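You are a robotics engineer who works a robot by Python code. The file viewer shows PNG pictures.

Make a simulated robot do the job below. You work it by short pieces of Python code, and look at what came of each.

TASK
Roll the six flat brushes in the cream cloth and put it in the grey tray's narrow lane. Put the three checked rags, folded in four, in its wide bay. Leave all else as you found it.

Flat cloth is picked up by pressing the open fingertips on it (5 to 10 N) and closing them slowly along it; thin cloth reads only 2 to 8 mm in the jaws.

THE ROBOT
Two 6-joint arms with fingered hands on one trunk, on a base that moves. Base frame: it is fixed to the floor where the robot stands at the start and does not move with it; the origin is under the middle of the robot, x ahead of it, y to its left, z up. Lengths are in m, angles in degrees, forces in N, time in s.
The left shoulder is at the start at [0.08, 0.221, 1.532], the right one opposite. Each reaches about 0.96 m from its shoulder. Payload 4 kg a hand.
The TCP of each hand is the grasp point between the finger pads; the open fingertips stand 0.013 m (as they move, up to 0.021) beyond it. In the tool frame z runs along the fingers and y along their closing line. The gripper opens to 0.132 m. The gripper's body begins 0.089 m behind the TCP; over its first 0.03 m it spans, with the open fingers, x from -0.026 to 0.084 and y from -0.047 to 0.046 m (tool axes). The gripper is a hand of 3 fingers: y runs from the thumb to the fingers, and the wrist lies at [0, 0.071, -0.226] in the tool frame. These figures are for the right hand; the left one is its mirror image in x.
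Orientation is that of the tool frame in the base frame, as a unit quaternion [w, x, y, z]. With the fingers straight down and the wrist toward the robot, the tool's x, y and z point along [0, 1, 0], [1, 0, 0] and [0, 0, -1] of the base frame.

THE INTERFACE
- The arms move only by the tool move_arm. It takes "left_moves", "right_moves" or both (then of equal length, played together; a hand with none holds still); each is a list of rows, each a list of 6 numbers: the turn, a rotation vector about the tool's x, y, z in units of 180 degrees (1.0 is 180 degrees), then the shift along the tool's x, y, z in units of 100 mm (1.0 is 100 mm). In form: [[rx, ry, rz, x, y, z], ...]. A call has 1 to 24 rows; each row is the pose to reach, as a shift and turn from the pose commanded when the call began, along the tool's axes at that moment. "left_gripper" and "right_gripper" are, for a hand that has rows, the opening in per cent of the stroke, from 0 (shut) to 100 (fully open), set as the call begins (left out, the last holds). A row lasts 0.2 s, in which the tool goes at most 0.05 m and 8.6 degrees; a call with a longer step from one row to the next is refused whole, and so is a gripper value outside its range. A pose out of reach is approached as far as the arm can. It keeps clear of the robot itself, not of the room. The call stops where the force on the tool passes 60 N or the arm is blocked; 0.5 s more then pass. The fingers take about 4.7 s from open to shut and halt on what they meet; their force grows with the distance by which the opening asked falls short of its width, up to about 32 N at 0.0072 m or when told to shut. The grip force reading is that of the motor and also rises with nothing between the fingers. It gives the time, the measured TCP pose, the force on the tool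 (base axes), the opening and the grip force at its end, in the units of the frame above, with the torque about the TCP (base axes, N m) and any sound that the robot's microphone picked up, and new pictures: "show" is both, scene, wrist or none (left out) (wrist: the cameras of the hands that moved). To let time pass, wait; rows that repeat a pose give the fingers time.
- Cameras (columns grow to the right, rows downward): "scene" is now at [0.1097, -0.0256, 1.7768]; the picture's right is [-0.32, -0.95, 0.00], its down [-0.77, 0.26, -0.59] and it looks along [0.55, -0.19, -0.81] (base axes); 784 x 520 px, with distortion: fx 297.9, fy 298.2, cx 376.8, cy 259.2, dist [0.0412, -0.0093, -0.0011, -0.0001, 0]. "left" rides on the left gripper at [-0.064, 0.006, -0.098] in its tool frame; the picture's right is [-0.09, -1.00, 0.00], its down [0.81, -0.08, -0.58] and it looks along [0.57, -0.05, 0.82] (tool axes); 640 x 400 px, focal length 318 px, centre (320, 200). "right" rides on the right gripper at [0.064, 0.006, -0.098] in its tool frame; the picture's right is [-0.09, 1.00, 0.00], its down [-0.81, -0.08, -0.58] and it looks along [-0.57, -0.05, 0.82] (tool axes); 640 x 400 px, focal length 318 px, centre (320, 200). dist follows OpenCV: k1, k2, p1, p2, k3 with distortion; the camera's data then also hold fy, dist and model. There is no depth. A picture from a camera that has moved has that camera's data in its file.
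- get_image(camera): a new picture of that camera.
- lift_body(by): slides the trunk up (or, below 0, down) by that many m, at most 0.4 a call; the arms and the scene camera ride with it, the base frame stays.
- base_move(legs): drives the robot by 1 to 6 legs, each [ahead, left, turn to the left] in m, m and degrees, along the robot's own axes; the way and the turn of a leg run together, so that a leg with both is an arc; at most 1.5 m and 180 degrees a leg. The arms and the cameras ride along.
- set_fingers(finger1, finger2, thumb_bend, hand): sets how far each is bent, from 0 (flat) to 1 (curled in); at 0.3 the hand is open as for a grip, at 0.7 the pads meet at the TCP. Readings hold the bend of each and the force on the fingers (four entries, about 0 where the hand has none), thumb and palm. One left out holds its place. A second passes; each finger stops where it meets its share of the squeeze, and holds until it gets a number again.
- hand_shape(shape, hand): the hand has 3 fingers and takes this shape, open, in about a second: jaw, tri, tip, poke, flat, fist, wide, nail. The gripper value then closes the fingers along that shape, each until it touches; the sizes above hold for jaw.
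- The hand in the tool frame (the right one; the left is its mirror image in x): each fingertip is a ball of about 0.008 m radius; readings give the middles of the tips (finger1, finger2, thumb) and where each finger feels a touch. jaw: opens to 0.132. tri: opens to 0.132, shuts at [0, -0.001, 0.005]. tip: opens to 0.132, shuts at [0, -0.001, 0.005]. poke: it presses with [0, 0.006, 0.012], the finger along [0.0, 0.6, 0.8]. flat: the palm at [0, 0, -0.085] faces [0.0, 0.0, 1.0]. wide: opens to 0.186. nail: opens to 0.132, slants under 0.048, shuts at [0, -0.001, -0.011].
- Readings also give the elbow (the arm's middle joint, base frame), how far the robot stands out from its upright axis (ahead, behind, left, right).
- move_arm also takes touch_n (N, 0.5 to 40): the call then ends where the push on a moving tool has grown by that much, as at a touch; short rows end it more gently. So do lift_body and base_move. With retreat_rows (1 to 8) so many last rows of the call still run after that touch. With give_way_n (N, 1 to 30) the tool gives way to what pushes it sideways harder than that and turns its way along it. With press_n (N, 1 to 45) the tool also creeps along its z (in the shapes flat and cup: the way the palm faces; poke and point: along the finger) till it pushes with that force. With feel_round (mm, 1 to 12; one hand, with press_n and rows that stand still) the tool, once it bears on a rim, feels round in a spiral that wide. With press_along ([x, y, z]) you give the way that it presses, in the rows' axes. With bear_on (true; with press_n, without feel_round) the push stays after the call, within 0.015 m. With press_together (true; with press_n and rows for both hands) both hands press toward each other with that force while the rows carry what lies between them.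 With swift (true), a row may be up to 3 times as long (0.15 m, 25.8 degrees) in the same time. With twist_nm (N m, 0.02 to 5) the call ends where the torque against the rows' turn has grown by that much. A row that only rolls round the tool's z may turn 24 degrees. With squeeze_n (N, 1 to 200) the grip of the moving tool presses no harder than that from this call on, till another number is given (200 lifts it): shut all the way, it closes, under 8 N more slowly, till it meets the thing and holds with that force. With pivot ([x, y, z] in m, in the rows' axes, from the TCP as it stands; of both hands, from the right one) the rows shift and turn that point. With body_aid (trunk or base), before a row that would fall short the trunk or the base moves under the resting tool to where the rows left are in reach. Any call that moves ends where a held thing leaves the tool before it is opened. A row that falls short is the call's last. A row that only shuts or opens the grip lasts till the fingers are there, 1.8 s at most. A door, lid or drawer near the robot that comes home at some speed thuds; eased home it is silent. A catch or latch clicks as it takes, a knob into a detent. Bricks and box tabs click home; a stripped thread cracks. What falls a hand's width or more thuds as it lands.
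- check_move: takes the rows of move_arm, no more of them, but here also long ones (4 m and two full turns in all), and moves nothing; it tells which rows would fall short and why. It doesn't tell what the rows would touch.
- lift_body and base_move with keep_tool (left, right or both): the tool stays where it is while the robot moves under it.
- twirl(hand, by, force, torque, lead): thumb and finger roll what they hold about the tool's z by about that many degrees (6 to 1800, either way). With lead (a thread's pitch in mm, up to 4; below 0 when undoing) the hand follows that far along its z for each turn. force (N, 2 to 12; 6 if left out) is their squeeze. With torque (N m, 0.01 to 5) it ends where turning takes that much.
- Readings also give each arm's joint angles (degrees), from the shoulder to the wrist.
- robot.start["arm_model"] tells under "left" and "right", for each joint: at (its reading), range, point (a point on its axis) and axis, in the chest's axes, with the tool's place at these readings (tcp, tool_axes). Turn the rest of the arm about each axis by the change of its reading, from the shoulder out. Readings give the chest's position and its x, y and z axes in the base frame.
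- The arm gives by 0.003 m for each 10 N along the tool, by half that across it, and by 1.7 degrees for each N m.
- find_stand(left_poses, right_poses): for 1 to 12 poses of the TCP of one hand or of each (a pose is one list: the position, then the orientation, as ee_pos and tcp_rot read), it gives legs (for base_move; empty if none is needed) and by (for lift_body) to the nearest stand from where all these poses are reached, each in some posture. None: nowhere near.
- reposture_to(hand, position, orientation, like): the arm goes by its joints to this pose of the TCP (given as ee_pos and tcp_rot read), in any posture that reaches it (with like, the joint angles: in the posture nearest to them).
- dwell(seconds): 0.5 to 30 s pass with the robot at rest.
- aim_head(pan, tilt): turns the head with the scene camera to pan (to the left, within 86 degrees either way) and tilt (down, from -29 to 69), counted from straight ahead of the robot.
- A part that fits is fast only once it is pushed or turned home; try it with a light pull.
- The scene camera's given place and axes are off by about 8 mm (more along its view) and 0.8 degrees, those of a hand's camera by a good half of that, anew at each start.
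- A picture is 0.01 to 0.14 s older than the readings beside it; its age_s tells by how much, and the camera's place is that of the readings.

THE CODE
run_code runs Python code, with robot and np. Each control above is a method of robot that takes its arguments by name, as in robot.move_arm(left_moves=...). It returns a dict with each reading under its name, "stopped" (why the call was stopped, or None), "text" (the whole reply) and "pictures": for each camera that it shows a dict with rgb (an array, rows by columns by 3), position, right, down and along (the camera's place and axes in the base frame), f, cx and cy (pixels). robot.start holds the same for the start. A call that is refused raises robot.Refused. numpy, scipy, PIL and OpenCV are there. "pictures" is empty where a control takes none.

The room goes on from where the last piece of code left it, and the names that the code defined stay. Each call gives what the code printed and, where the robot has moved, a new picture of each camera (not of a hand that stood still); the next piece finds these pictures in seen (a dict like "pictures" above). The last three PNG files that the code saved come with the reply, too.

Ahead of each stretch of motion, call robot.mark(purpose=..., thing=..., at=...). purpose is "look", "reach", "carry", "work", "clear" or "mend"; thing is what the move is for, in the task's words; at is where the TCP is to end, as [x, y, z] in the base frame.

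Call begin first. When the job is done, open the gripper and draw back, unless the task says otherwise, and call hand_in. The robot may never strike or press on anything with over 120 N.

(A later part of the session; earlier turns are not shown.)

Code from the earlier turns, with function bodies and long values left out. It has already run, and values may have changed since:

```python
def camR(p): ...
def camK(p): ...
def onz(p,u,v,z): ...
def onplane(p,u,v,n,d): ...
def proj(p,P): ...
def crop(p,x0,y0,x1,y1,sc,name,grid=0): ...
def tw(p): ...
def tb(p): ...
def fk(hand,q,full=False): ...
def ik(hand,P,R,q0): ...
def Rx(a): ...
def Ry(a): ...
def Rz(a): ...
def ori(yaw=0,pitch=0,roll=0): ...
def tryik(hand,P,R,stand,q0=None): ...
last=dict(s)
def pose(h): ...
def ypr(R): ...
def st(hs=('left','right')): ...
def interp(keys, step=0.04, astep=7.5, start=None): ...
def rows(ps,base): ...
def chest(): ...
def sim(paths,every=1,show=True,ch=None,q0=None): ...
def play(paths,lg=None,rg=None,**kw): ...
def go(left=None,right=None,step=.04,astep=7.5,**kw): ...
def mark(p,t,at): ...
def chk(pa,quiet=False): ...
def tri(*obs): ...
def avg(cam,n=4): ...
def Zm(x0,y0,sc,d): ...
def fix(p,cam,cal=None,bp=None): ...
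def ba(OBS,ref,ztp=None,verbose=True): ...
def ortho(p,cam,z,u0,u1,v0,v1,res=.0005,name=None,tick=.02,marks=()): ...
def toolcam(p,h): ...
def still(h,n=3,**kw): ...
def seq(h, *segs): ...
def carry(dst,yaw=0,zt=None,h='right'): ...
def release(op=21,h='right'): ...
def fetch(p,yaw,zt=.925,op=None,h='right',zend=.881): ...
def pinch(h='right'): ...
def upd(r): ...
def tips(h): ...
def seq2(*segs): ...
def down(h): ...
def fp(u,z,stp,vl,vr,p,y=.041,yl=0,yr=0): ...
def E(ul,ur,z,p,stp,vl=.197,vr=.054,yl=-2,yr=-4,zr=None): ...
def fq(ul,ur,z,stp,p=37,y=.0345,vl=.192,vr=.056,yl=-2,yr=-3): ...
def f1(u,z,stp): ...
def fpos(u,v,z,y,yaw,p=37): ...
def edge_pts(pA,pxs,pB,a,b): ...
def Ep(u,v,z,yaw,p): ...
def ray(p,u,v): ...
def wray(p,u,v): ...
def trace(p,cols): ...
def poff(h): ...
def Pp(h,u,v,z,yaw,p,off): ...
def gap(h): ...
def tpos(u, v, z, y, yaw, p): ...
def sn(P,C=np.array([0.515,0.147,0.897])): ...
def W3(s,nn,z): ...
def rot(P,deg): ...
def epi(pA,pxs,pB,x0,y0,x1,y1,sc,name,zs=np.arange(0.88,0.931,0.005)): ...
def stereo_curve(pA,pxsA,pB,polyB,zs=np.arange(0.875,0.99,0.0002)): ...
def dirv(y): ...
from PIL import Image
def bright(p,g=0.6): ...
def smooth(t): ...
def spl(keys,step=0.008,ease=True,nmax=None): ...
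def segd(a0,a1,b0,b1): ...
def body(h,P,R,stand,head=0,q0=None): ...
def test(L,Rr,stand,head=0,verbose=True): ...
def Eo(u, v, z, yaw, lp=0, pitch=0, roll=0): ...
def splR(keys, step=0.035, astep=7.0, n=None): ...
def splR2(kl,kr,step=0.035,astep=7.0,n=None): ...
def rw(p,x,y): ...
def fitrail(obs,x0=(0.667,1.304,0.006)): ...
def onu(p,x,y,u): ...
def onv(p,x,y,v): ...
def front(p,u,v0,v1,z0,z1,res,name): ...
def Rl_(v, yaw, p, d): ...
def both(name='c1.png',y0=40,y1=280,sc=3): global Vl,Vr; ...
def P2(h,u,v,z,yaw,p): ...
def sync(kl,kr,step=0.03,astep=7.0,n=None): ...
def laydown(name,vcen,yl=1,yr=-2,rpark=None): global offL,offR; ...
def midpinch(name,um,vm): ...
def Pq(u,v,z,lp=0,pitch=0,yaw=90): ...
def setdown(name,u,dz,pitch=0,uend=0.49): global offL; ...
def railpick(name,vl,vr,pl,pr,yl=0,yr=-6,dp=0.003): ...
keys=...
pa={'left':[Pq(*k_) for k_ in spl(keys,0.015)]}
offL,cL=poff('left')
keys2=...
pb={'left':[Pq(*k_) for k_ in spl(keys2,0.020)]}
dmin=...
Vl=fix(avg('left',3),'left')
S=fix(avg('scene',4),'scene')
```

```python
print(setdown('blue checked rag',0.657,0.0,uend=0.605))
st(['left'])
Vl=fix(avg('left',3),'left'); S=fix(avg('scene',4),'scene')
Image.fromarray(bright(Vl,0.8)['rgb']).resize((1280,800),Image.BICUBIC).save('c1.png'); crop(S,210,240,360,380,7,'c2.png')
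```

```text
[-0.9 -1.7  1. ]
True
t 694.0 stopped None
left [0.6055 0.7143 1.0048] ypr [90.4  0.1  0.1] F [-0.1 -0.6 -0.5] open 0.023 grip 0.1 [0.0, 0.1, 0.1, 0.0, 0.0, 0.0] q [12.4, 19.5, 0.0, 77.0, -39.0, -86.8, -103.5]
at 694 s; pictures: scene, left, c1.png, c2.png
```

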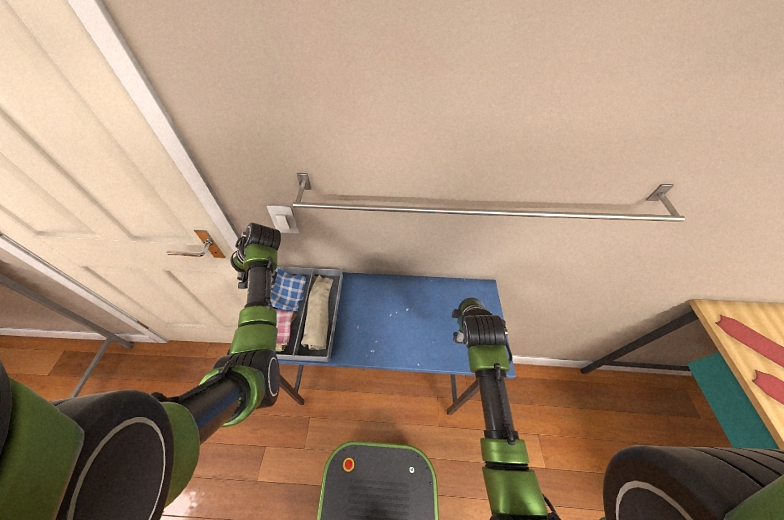

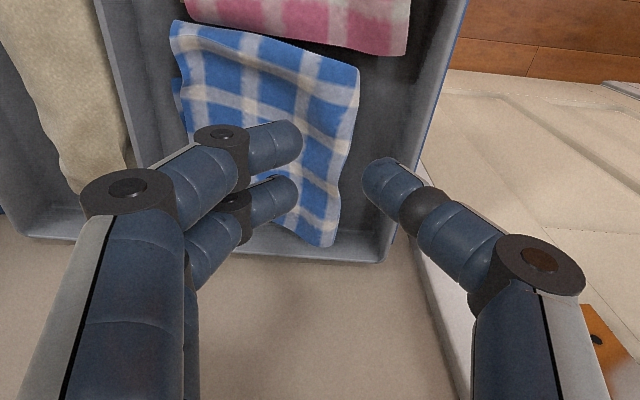

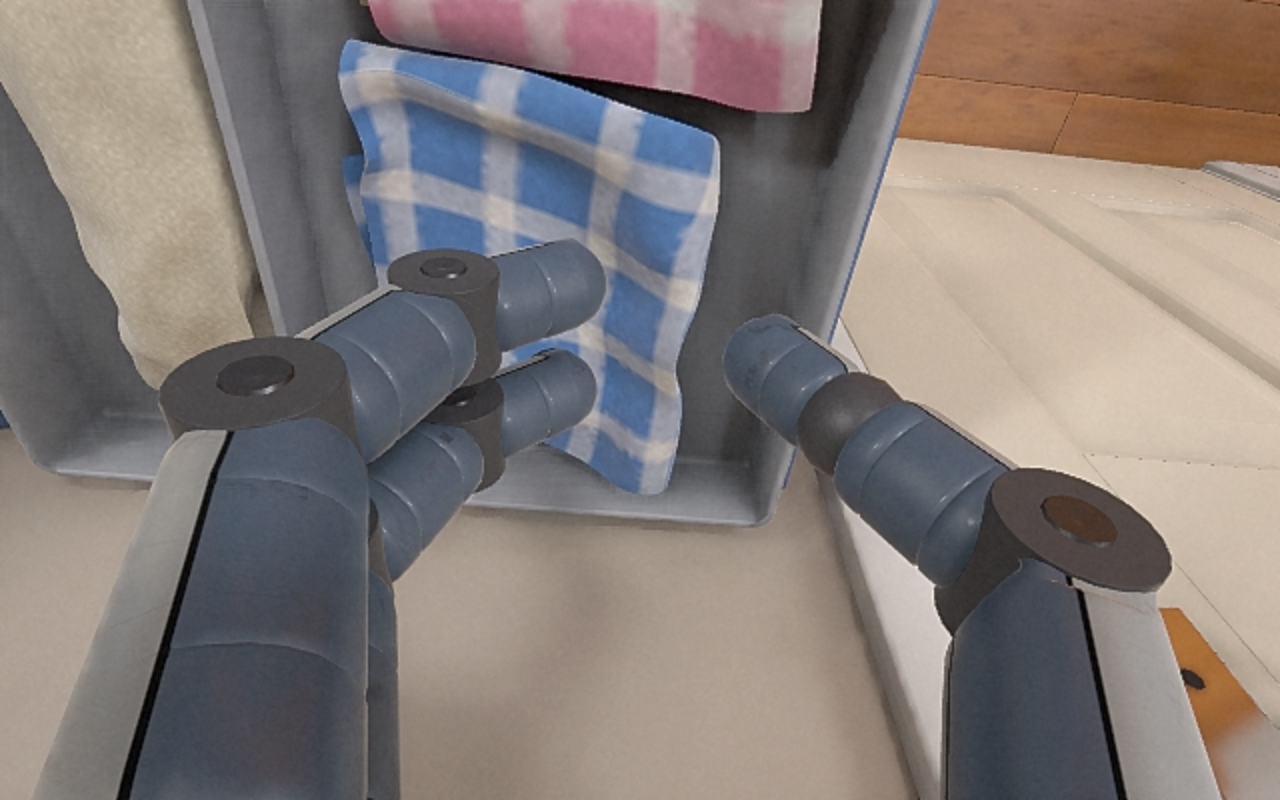

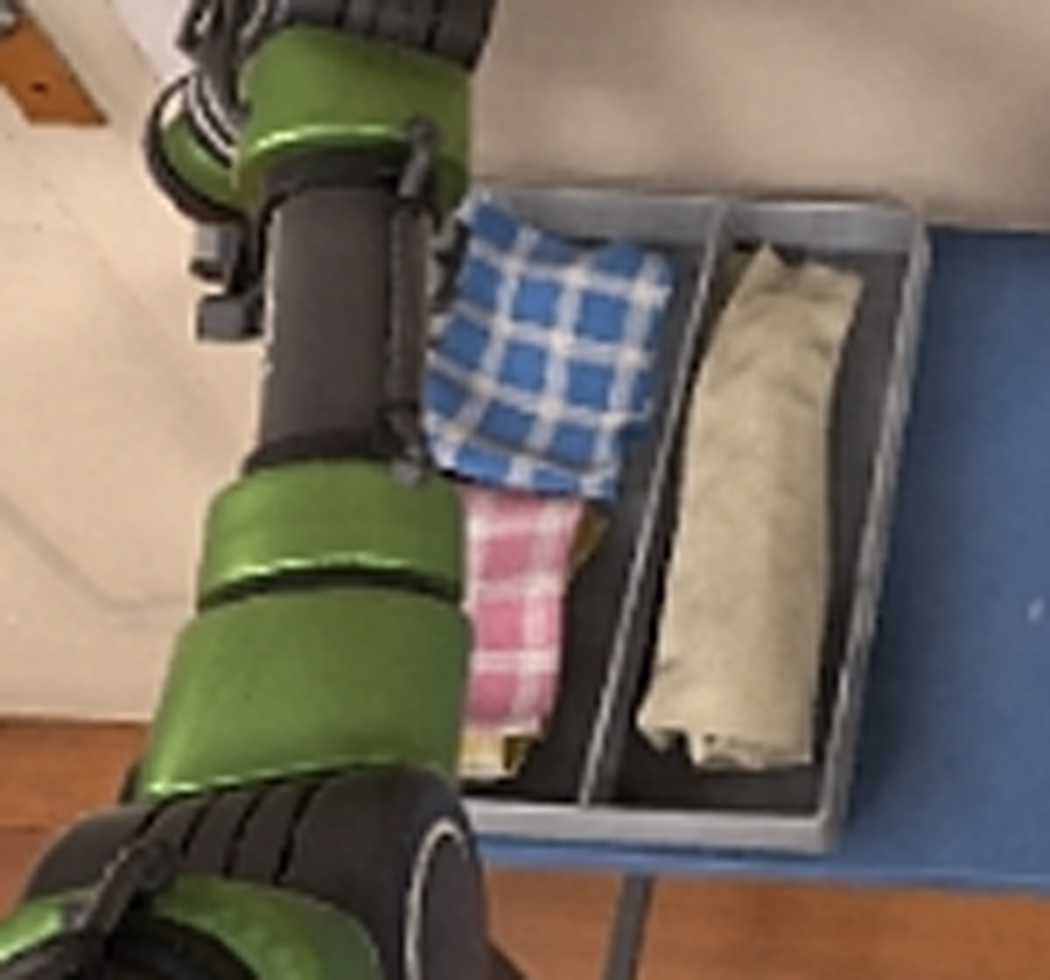

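```python
Vl62,S62=Vl,S
print('far fold corner',tri((Vl,326,246),(S,278,267.3)))
print('near hem corner',tri((Vl,174,21),(S,297.3,310.7)))
for z in (0.89,0.90,0.91,0.92,0.93): print(z,[np.round(tw(onz(Vl,x,y,z))[:2],4).tolist() for x,y in [(326,246),(359,70),(174,21),(340,185),(272,222),(405,55)]])
print('far wall rim',[np.round(tw(onz(Vl,x,y,0.92))[:2],4).tolist() for x,y in [(250,254),(380,262)]],'floor line',[np.round(tw(onz(Vl,x,y,0.883))[:2],4).tolist() for x,y in [(345,229),(372,231)]])
crop(bright(Vl,0.7),230,130,400,280,7,'c1.png',grid=10); crop(S,265,260,315,320,16,'c2.png',grid=5)
```

```text
far fold corner (array([0.7503, 0.7302, 0.8908]), [0.3, 0.1])
near hem corner (array([0.5783, 0.6184, 0.8899]), [0.0, 0.0])
0.89 [[0.7507, 0.7301], [0.5939, 0.7333], [0.5783, 0.6185], [0.6826, 0.7336], [0.7275, 0.6796], [0.582, 0.7604]]
0.9 [[0.7412, 0.729], [0.5917, 0.732], [0.5768, 0.6225], [0.6763, 0.7322], [0.7191, 0.6808], [0.5803, 0.7579]]
0.91 [[0.7318, 0.7278], [0.5895, 0.7307], [0.5753, 0.6265], [0.67, 0.7309], [0.7107, 0.682], [0.5787, 0.7553]]
0.92 [[0.7223, 0.7267], [0.5873, 0.7294], [0.5738, 0.6305], [0.6637, 0.7296], [0.7023, 0.6832], [0.577, 0.7528]]
0.93 [[0.7129, 0.7255], [0.5851, 0.7281], [0.5723, 0.6345], [0.6573, 0.7283], [0.6939, 0.6844], [0.5753, 0.7502]]
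far wall rim [[0.7383, 0.6658], [0.7353, 0.7734]] floor line [[0.7341, 0.7458], [0.7337, 0.7709]]
at 694 s; pictures: c1.png, c2.png
```

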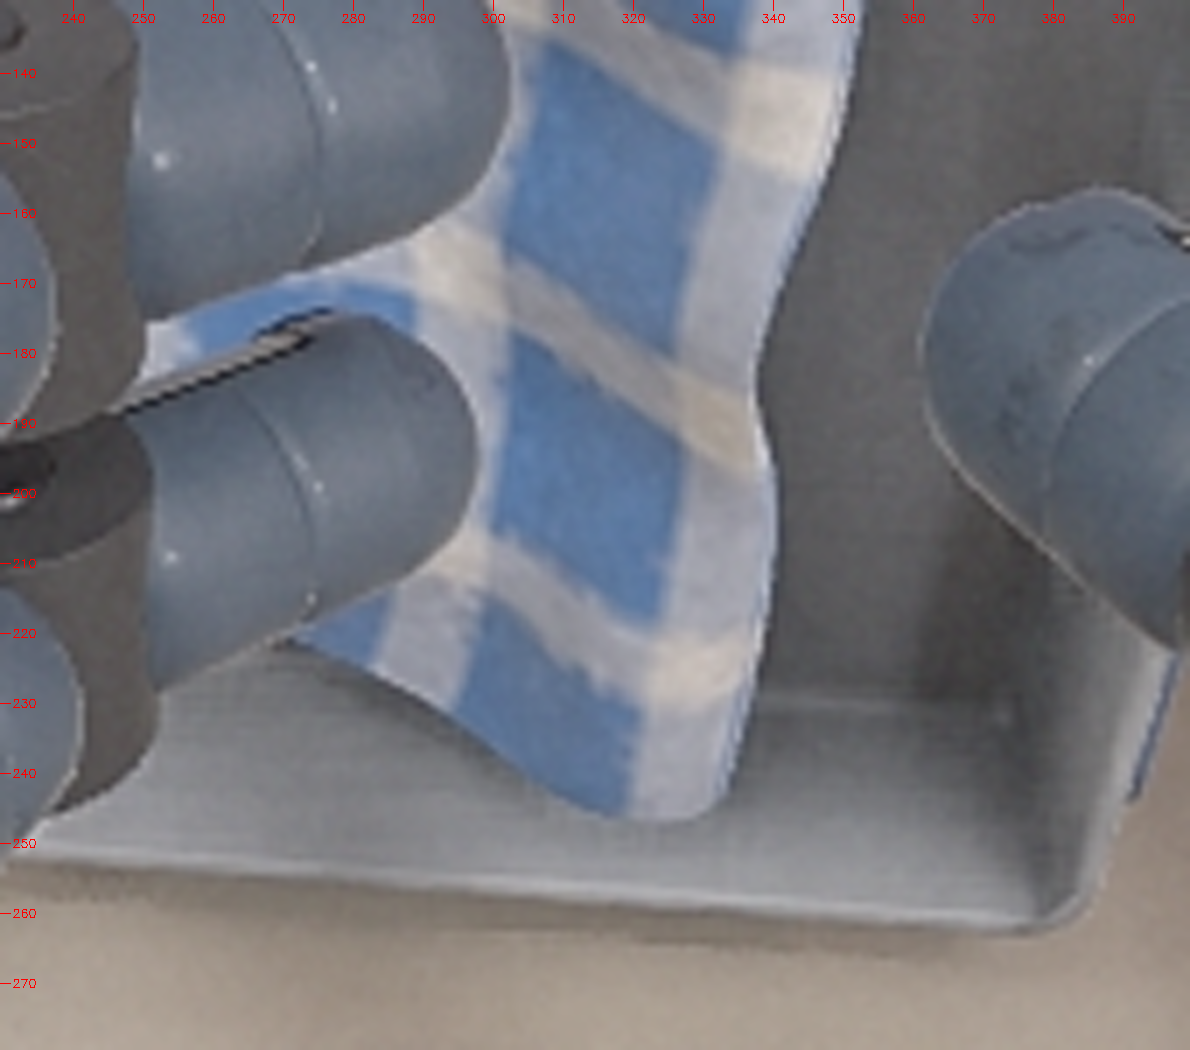

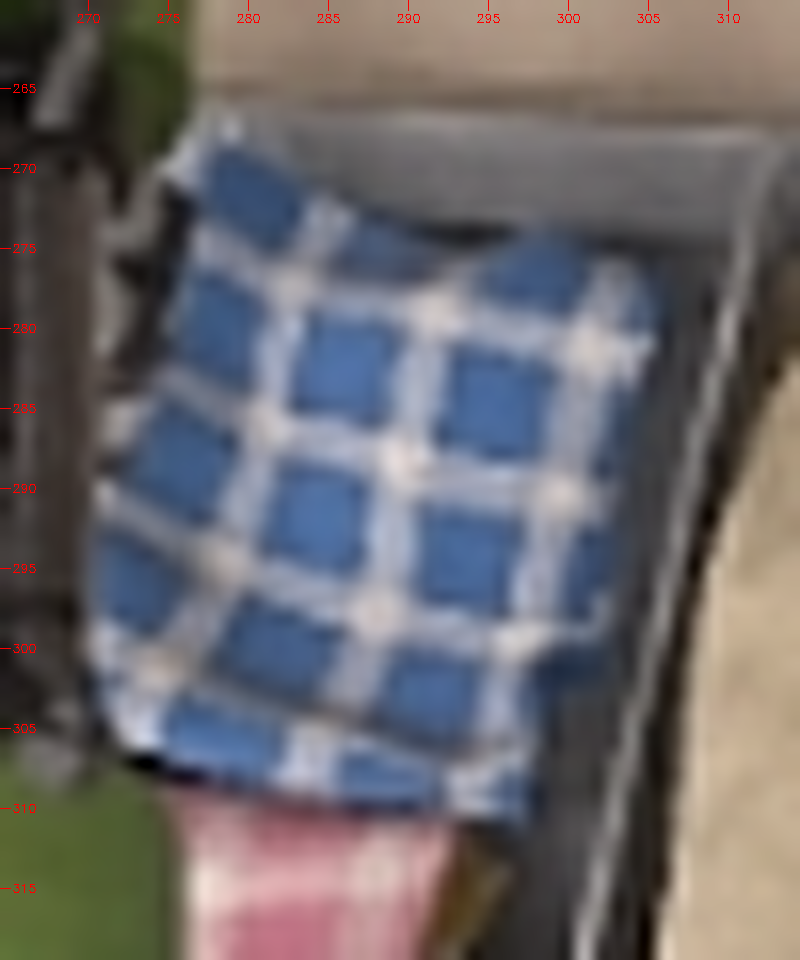

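```python
mark('work','blue checked rag',(0.70,0.71,0.902))
pa={'left':splR([pose('left'),Ep(0.67,0.711,0.965,90,14),Ep(0.704,0.710,0.930,90,20),Ep(0.705,0.710,0.918,90,20)],0.02)}
pb={'left':[Ep(0.705-0.0006*i,0.710,0.918-0.0042*i,90,20) for i in range(1,6)]}
if chk({'left':pa['left']+pb['left']},True):
    play(pa); play(pb,touch_n=3)
st(['left']); print(tips('left'))
P0,R0=pose('left')
pc={'left':[(P0+[-0.002*i,0,0],R0) for i in range(1,4)]}
play(pc); print(tw(last['left_contact_force']).round(1))
mark('clear','blue checked rag',(0.56,0.70,1.02))
pd={'left':splR([pose('left'),(P0+[-0.008,0,0.03],R0),Ep(0.64,0.708,0.985,90,10),Ep(0.56,0.70,1.03,90,4)],0.022)}
if chk(pd,True): play(pd,lg=100)
st(['left'])
Vl=fix(avg('left',4),'left'); S=fix(avg('scene',4),'scene')
Image.fromarray(bright(Vl,0.8)['rgb']).resize((1280,800),Image.BICUBIC).save('c1.png'); crop(S,210,240,360,380,7,'c2.png')
```

```text
STOPPED stopped in row 5 (left hand): the force on the tool changed by as much as was asked; the commanded pose now lies on the row's line, as far along as the tool got
t 697.9 stopped stopped in row 5 (left hand): the force on the tool changed by as much as was asked; the commanded pose now lies on the row's line, as far along as the tool got
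left [0.7014 0.7105 0.9069] ypr [89.9 19.7 -0.3] F [ 0.  -0.1  0.1] open 0.023 grip 0.0 [0.0, 0.0, 0.0, 0.0, 0.1, 0.0] q [11.7, 27.6, 0.0, 45.5, -44.6, -54.4, -74.0]
[[0.6921 0.6924 0.8988]
 [0.7142 0.6917 0.9054]
 [0.7022 0.7311 0.9031]]
[ 0.6 -0.2 -0.4]
t 701.6 stopped None
left [0.5591 0.699  1.0345] ypr [90.1  4.4 -0. ] F [ 0.2 -0.2 -0.6] open 0.1318 grip 0.0 [0.0, 0.0, 0.0, 0.1, 0.0, 0.0] q [12.3, 9.5, 0.0, 95.5, -38.0, -90.3, -106.2]
at 702 s; pictures: scene, left, c1.png, c2.png
```

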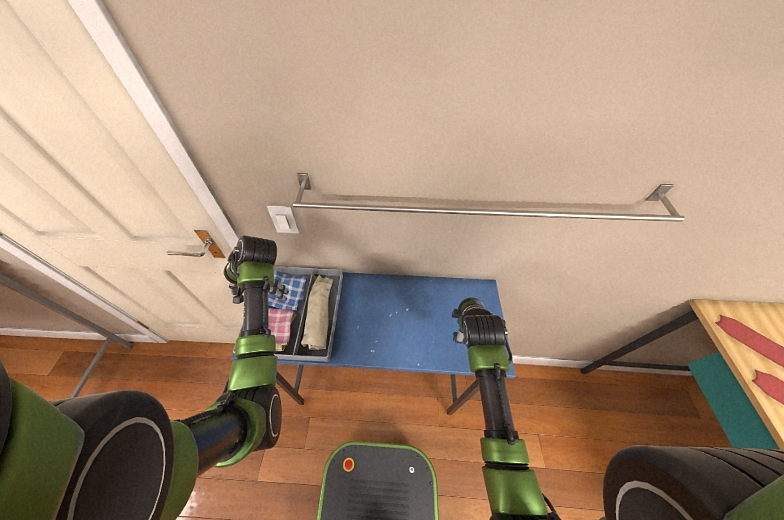

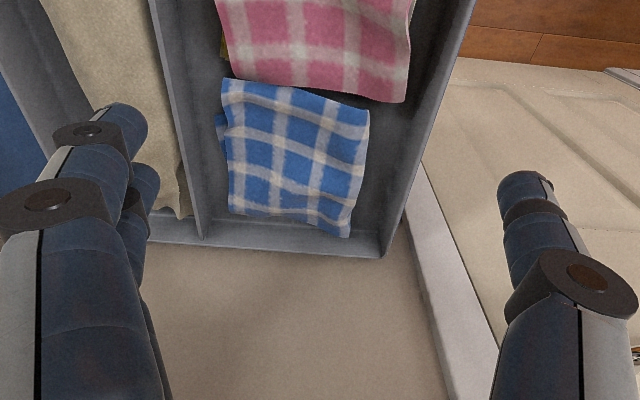

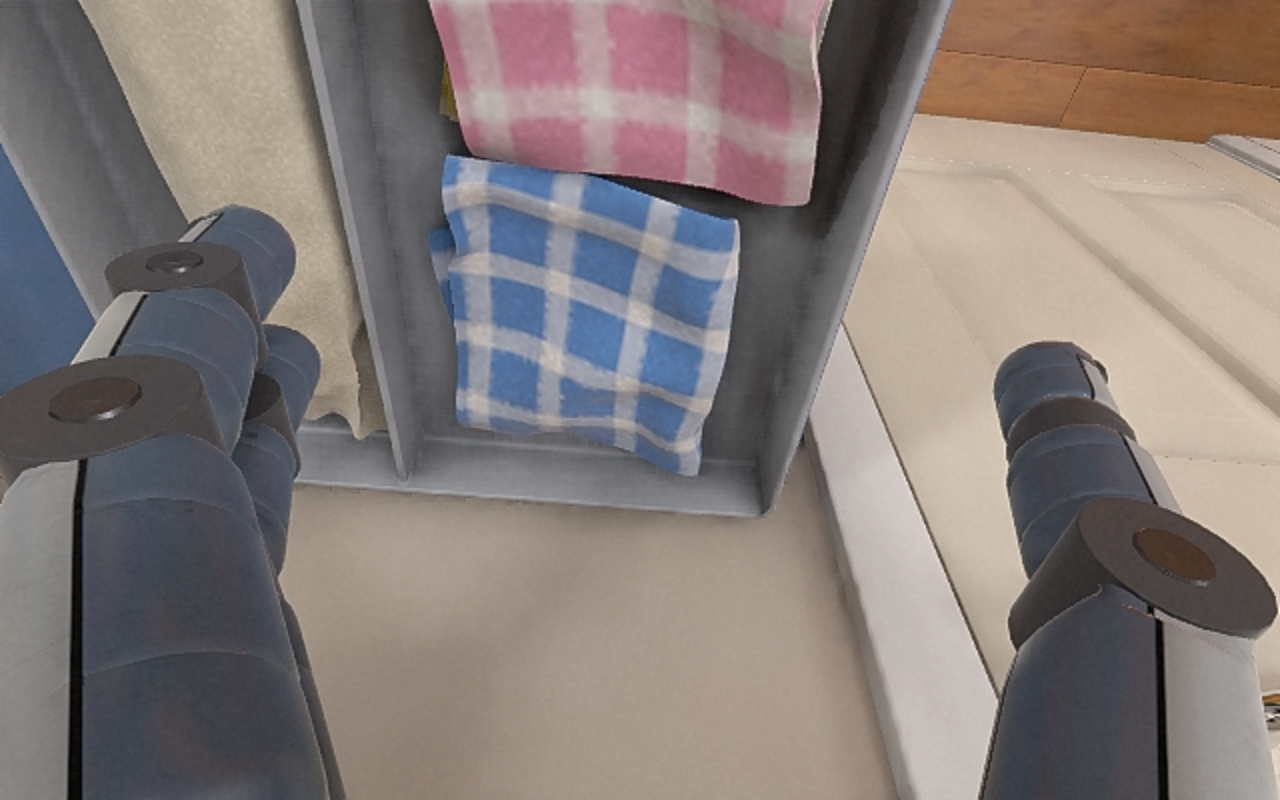

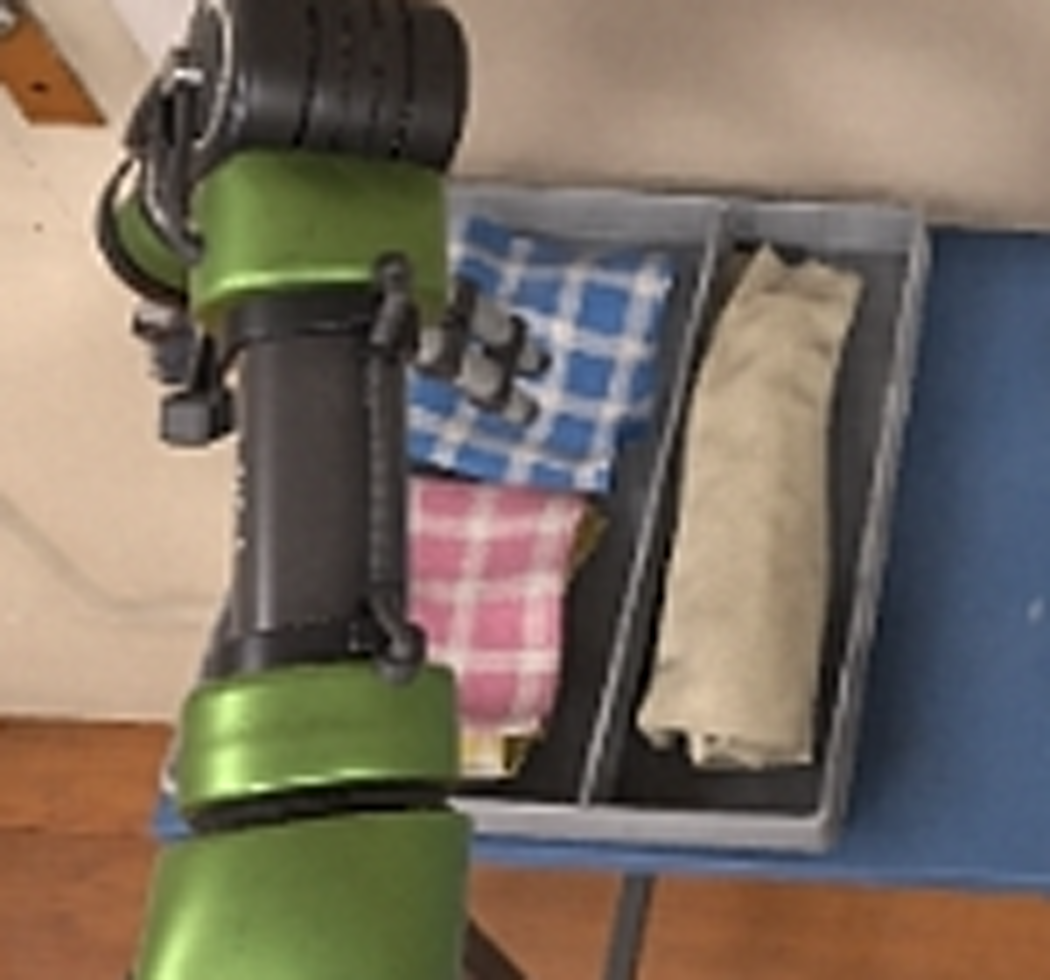

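```python
Vl63=fix(avg('left',12),'left'); Vl=Vl63
crop(bright(Vl63,0.6),195,55,385,250,6,'c1.png',grid=10)
crop(bright(Vl62,0.6),155,5,275,155,8,'c2.png',grid=10)
ortho(bright(Vl63,0.7),None,0.893,0.54,0.76,0.56,0.80,0.00025,'c3.png')
```

```text
at 702 s; pictures: c1.png, c2.png, c3.png
```

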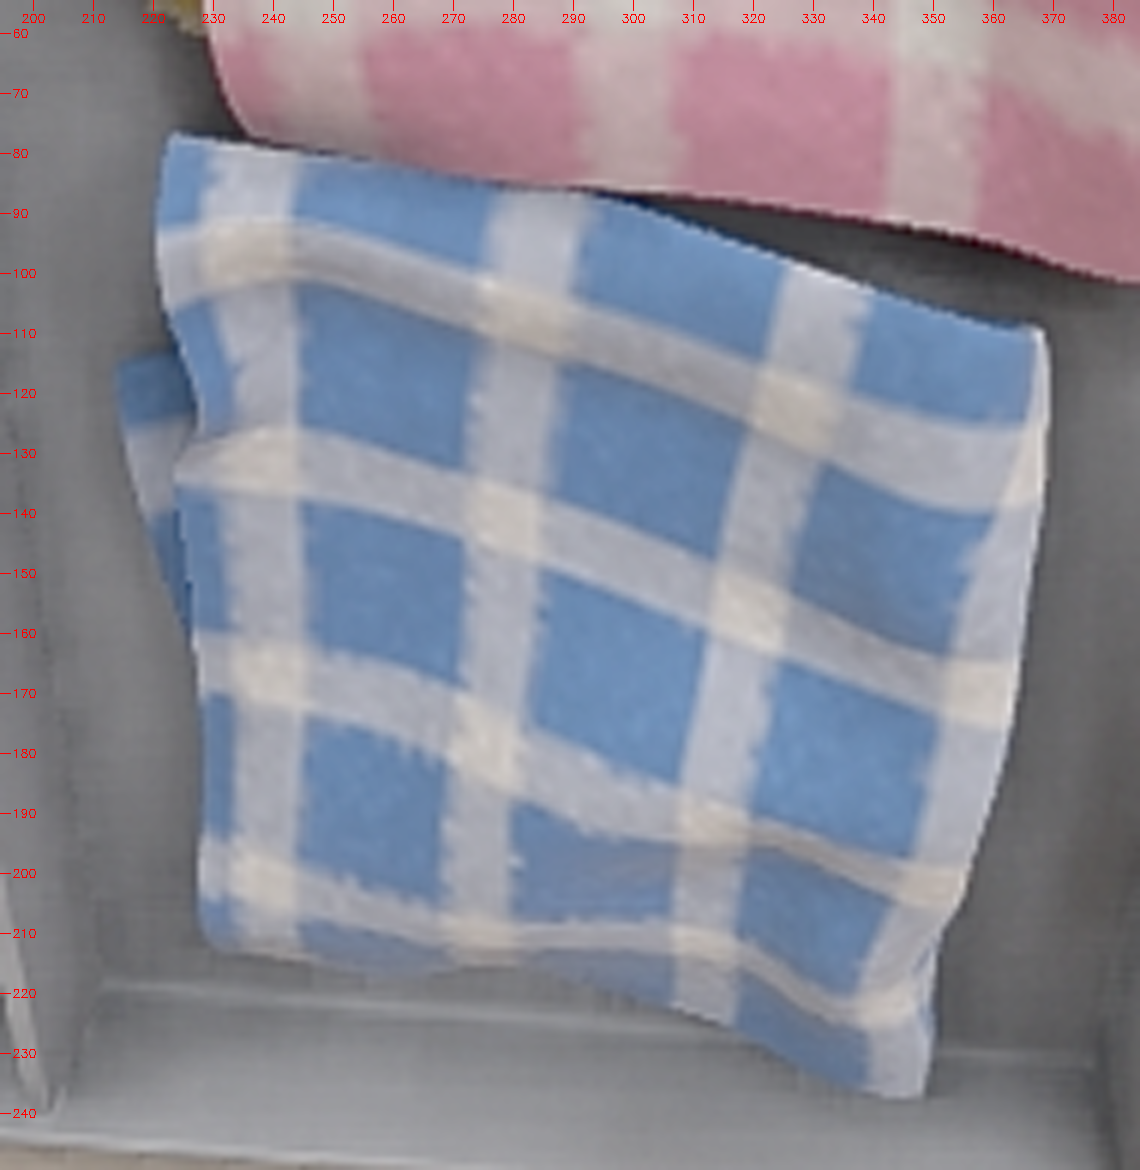

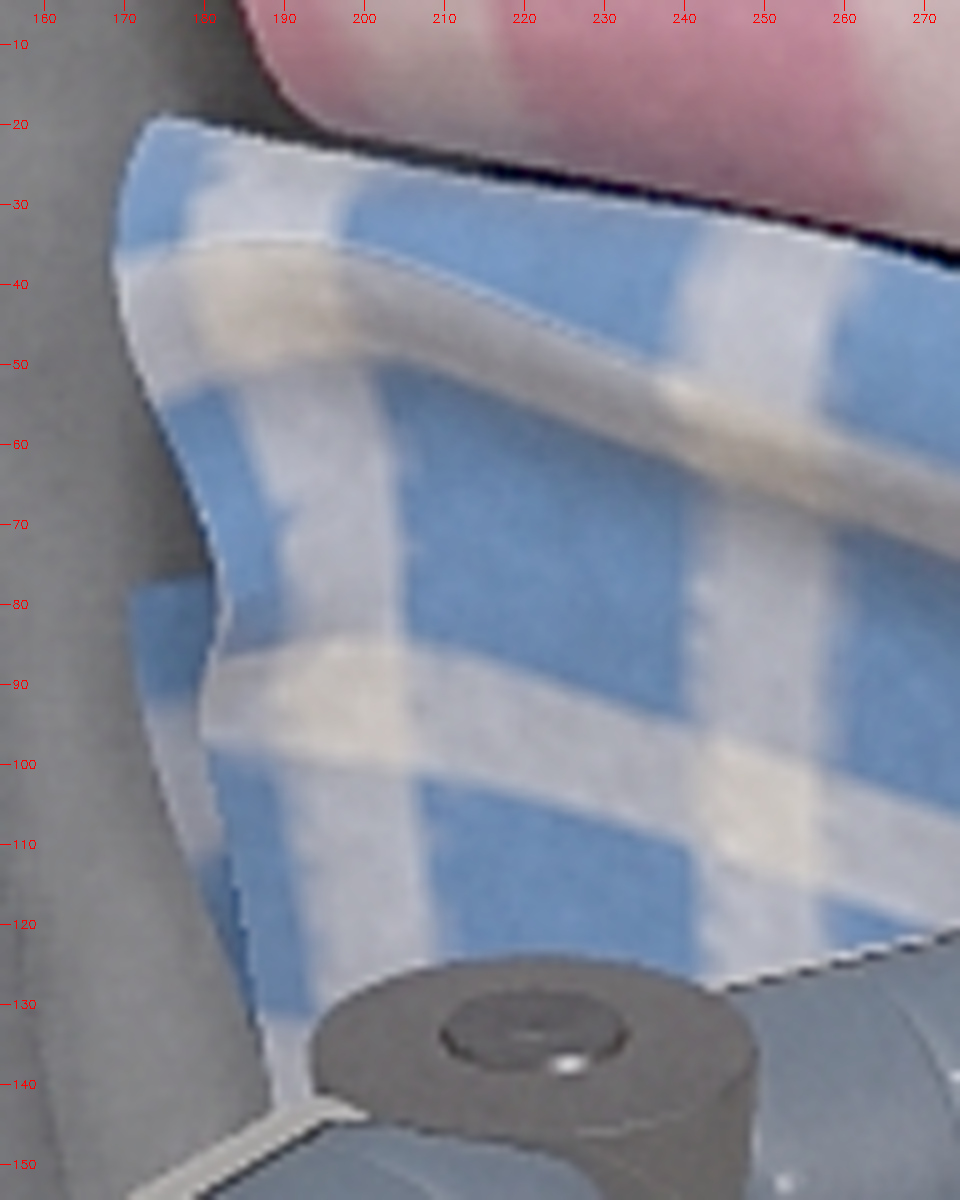

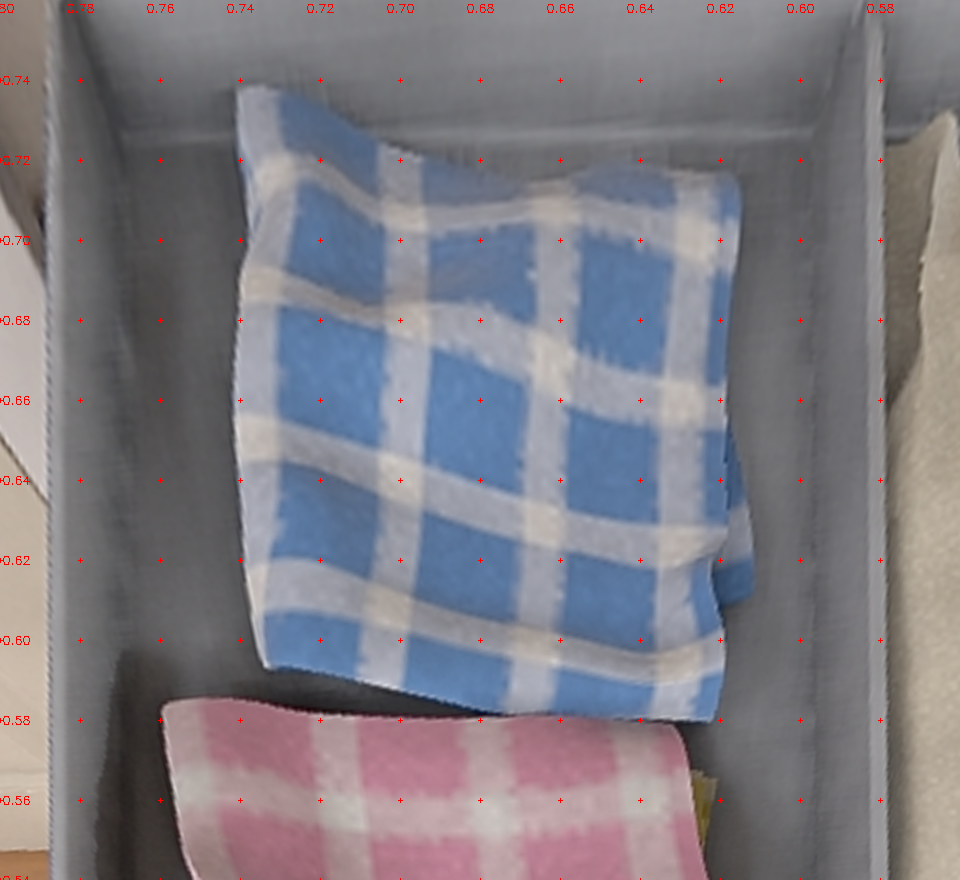

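```python
st()
from PIL import Image
pl = robot.get_image(camera='left')
ps = robot.get_image(camera='scene')
print(pl.keys())
def getp(r,c):
    return r['pictures'][c] if 'pictures' in r else r
L=getp(pl,'left'); S=getp(ps,'scene')
Image.fromarray(L['rgb']).resize((1280,800),Image.LANCZOS).save('chk_left.png')
Image.fromarray(S['rgb']).resize((1568,1040),Image.LANCZOS).save('chk_scene.png')
```

```text
t 701.6 stopped None
left [0.5591 0.699  1.0345] ypr [90.1  4.4 -0. ] F [ 0.2 -0.2 -0.6] open 0.1318 grip 0.0 [0.0, 0.0, 0.0, 0.1, 0.0, 0.0] q [12.3, 9.5, 0.0, 95.5, -38.0, -90.3, -106.2]
right [0.509  0.099  0.9852] ypr [-5.7  8.  -0.2] F [-1.6 -0.3 -0.8] open 0.023 grip 0.1 [0.0, 0.1, 0.0, 0.0, 0.0, 0.1] q [-2.8, -13.6, 0.0, 110.1, -8.1, -49.0, -168.2]
dict_keys(['stopped', 'text', 'taken', 'pictures'])
at 702 s; pictures: chk_left.png, chk_scene.png
```

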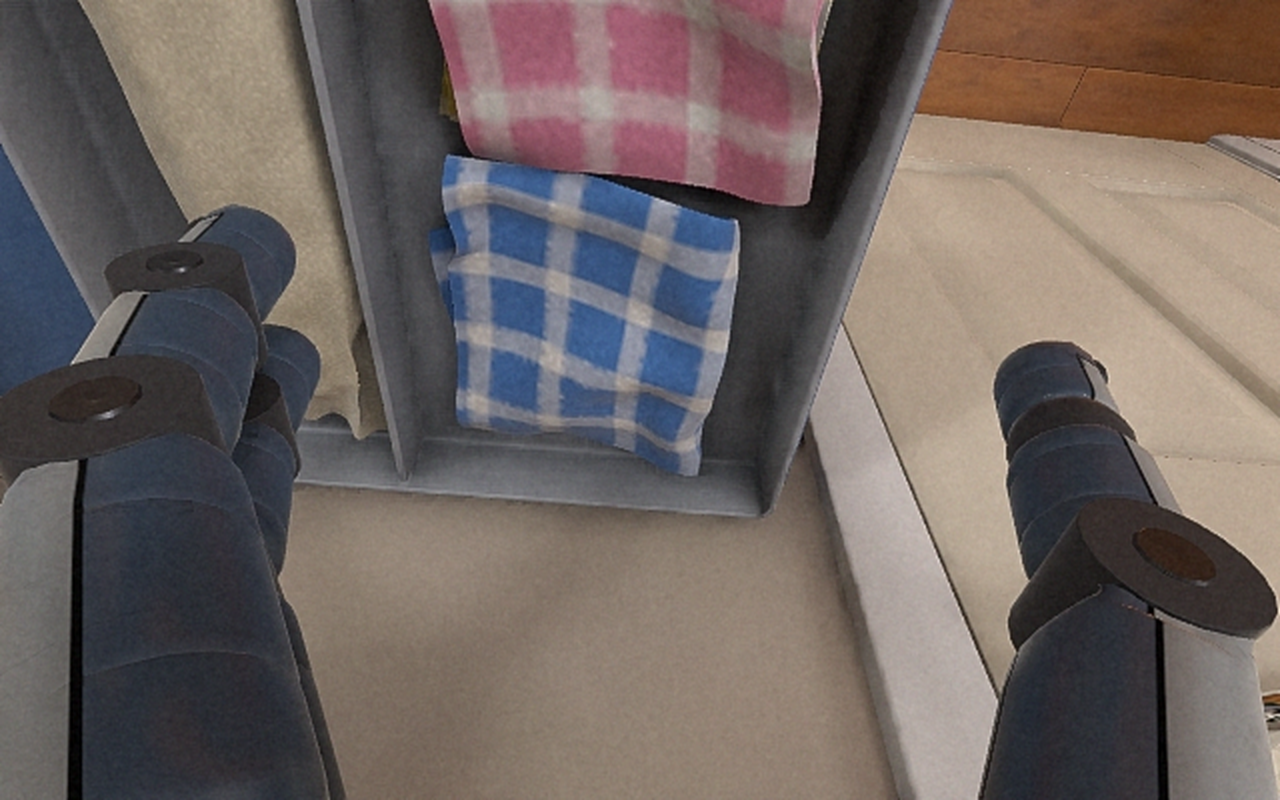

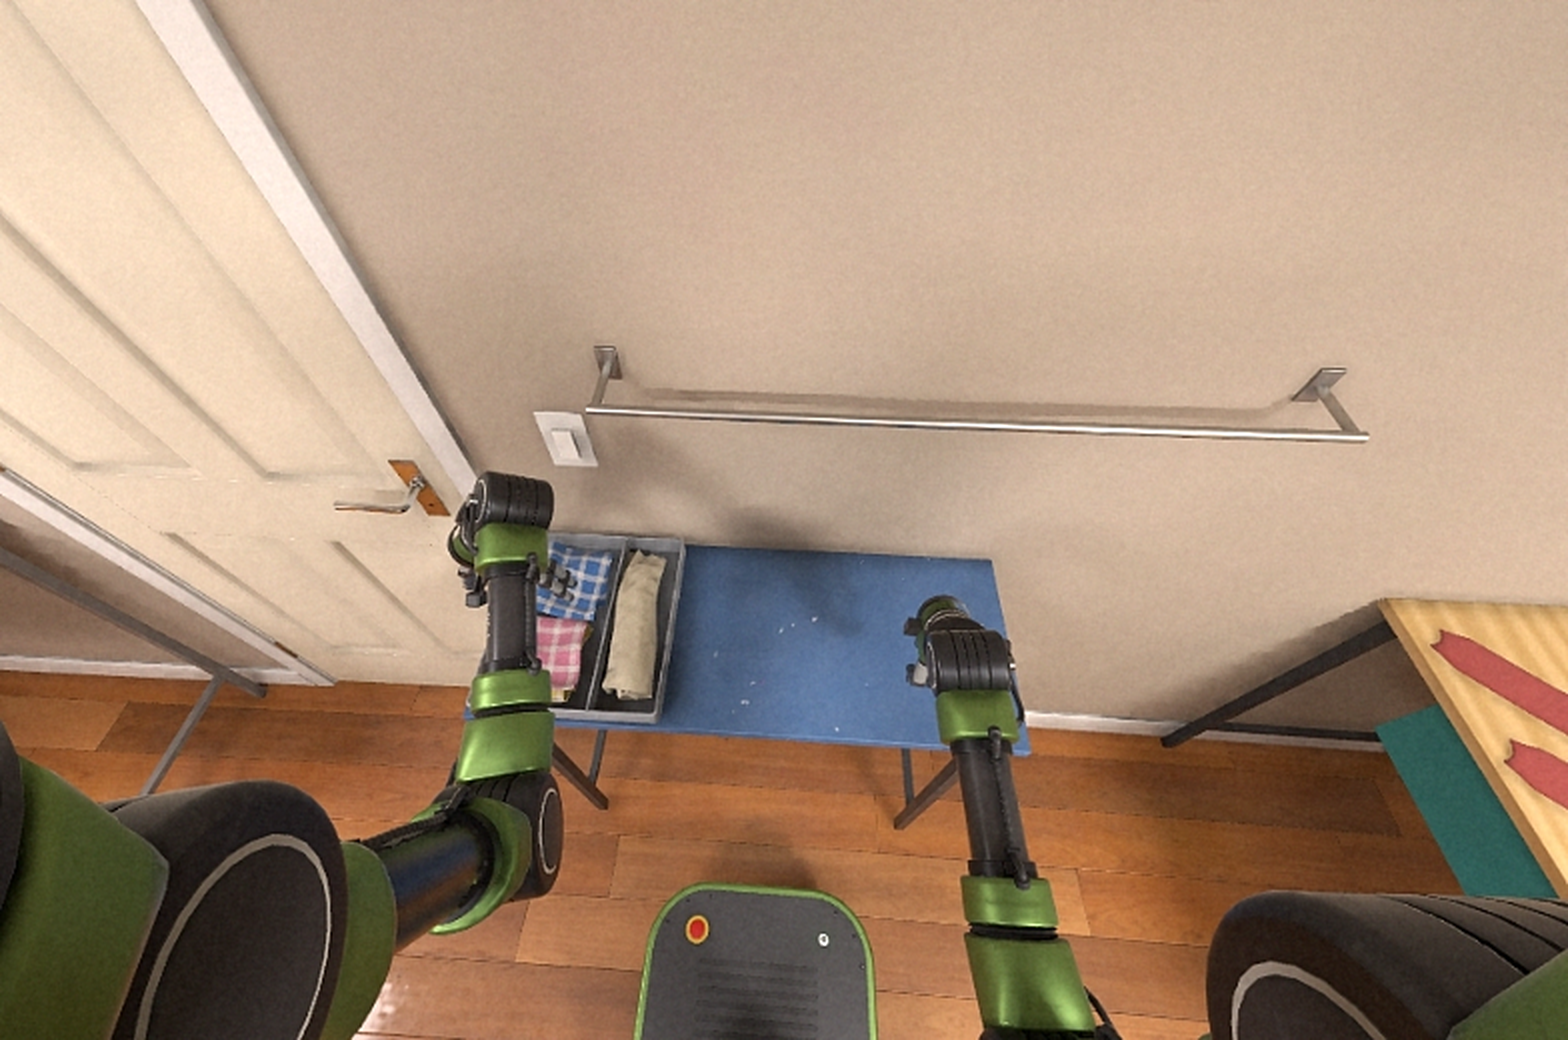

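```python
kl=[pose('left'),Eo(0.37,0.73,1.10,85,0,10)]
kr=[pose('right'),Eo(0.39,0.06,1.08,-8,0,12)]
pa=sync(kl,kr,0.022)
if chk(pa,True):
    mark('clear','grey tray with the roll and the rags',kl[-1][0])
    play(pa,rg=100)
    st()
    L=robot.get_image(camera='left')['pictures']['left']; S=robot.get_image(camera='scene')['pictures']['scene']
    Image.fromarray(L['rgb']).resize((1280,800),Image.LANCZOS).save('fin_left.png')
    Image.fromarray(S['rgb'][240:400,200:400]).resize((1200,960),Image.LANCZOS).save('fin_scene.png')
```

```text
right hand would fall short: row 8, 9, 10, 11 (row 8: joint 6 at its end (1 is at the shoulder); short by 0.009 m and 0.0 degrees; no clear posture reaches the last pose from here; it does with the base -0.071 m ahead and 0.071 to the left; it does with the tool turned by [-14.0, -5.0, -3.0] degrees about the base axes; with body_aid the robot looks for a place from which the rows are in reach)
left fingertips at the last pose, as now bent (base frame): [[0.553, 0.5, 1.097], [0.575, 0.49, 1.101], [0.626, 0.631, 1.103]]
right fingertips at the last pose, as now bent (base frame): [[0.365, -0.077, 1.075], [0.376, -0.056, 1.076], [0.405, -0.085, 1.085]]
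at 702 s; pictures: scene
```

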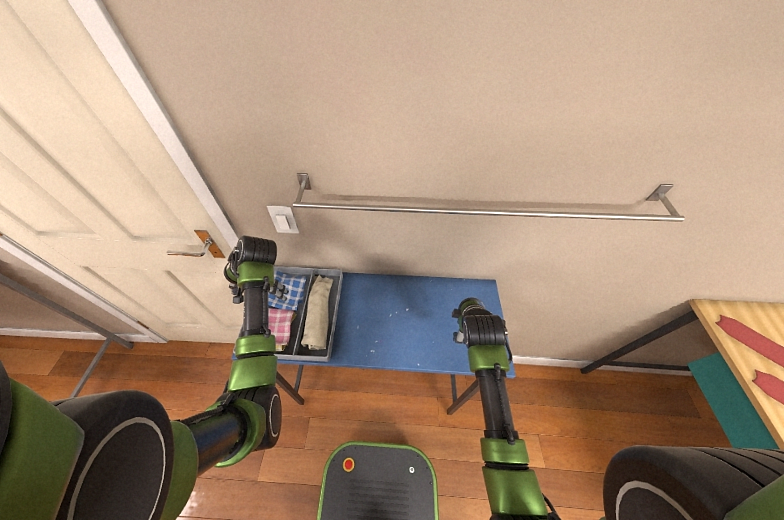

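```python
kr=[pose('right'),Eo(0.42,0.08,1.07,-22,0,14)]
pa=sync(kl,kr,0.022)
if chk(pa,True):
    mark('clear','grey tray with the roll and the rags',kl[-1][0])
    play(pa,rg=100)
    st()
    L=robot.get_image(camera='left')['pictures']['left']; S=robot.get_image(camera='scene')['pictures']['scene']
    Image.fromarray(L['rgb']).resize((1280,800),Image.LANCZOS).save('fin_left.png')
    Image.fromarray(S['rgb'][240:400,200:400]).resize((1200,960),Image.LANCZOS).save('fin_scene.png')
```

```text
t 704.9 stopped None
left [0.3692 0.7304 1.1057] ypr [84.9  9.7  0.1] F [ 0.6  0.1 -0.6] open 0.1318 grip 0.0 [0.0, 0.0, 0.0, 0.0, 0.0, 0.1] q [30.6, -16.8, 0.0, 134.4, -27.2, -84.9, -128.1]
right [0.4184 0.0801 1.0748] ypr [-22.1  14.1  -0.1] F [-2.4 -0.  -1.1] open 0.1306 grip 0.0 [0.0, 0.0, 0.0, 0.0, 0.1, 0.1] q [-4.8, -29.8, 0.0, 134.5, -22.1, -55.9, -146.4]
at 705 s; pictures: scene, right, left, fin_left.png, fin_scene.png
```

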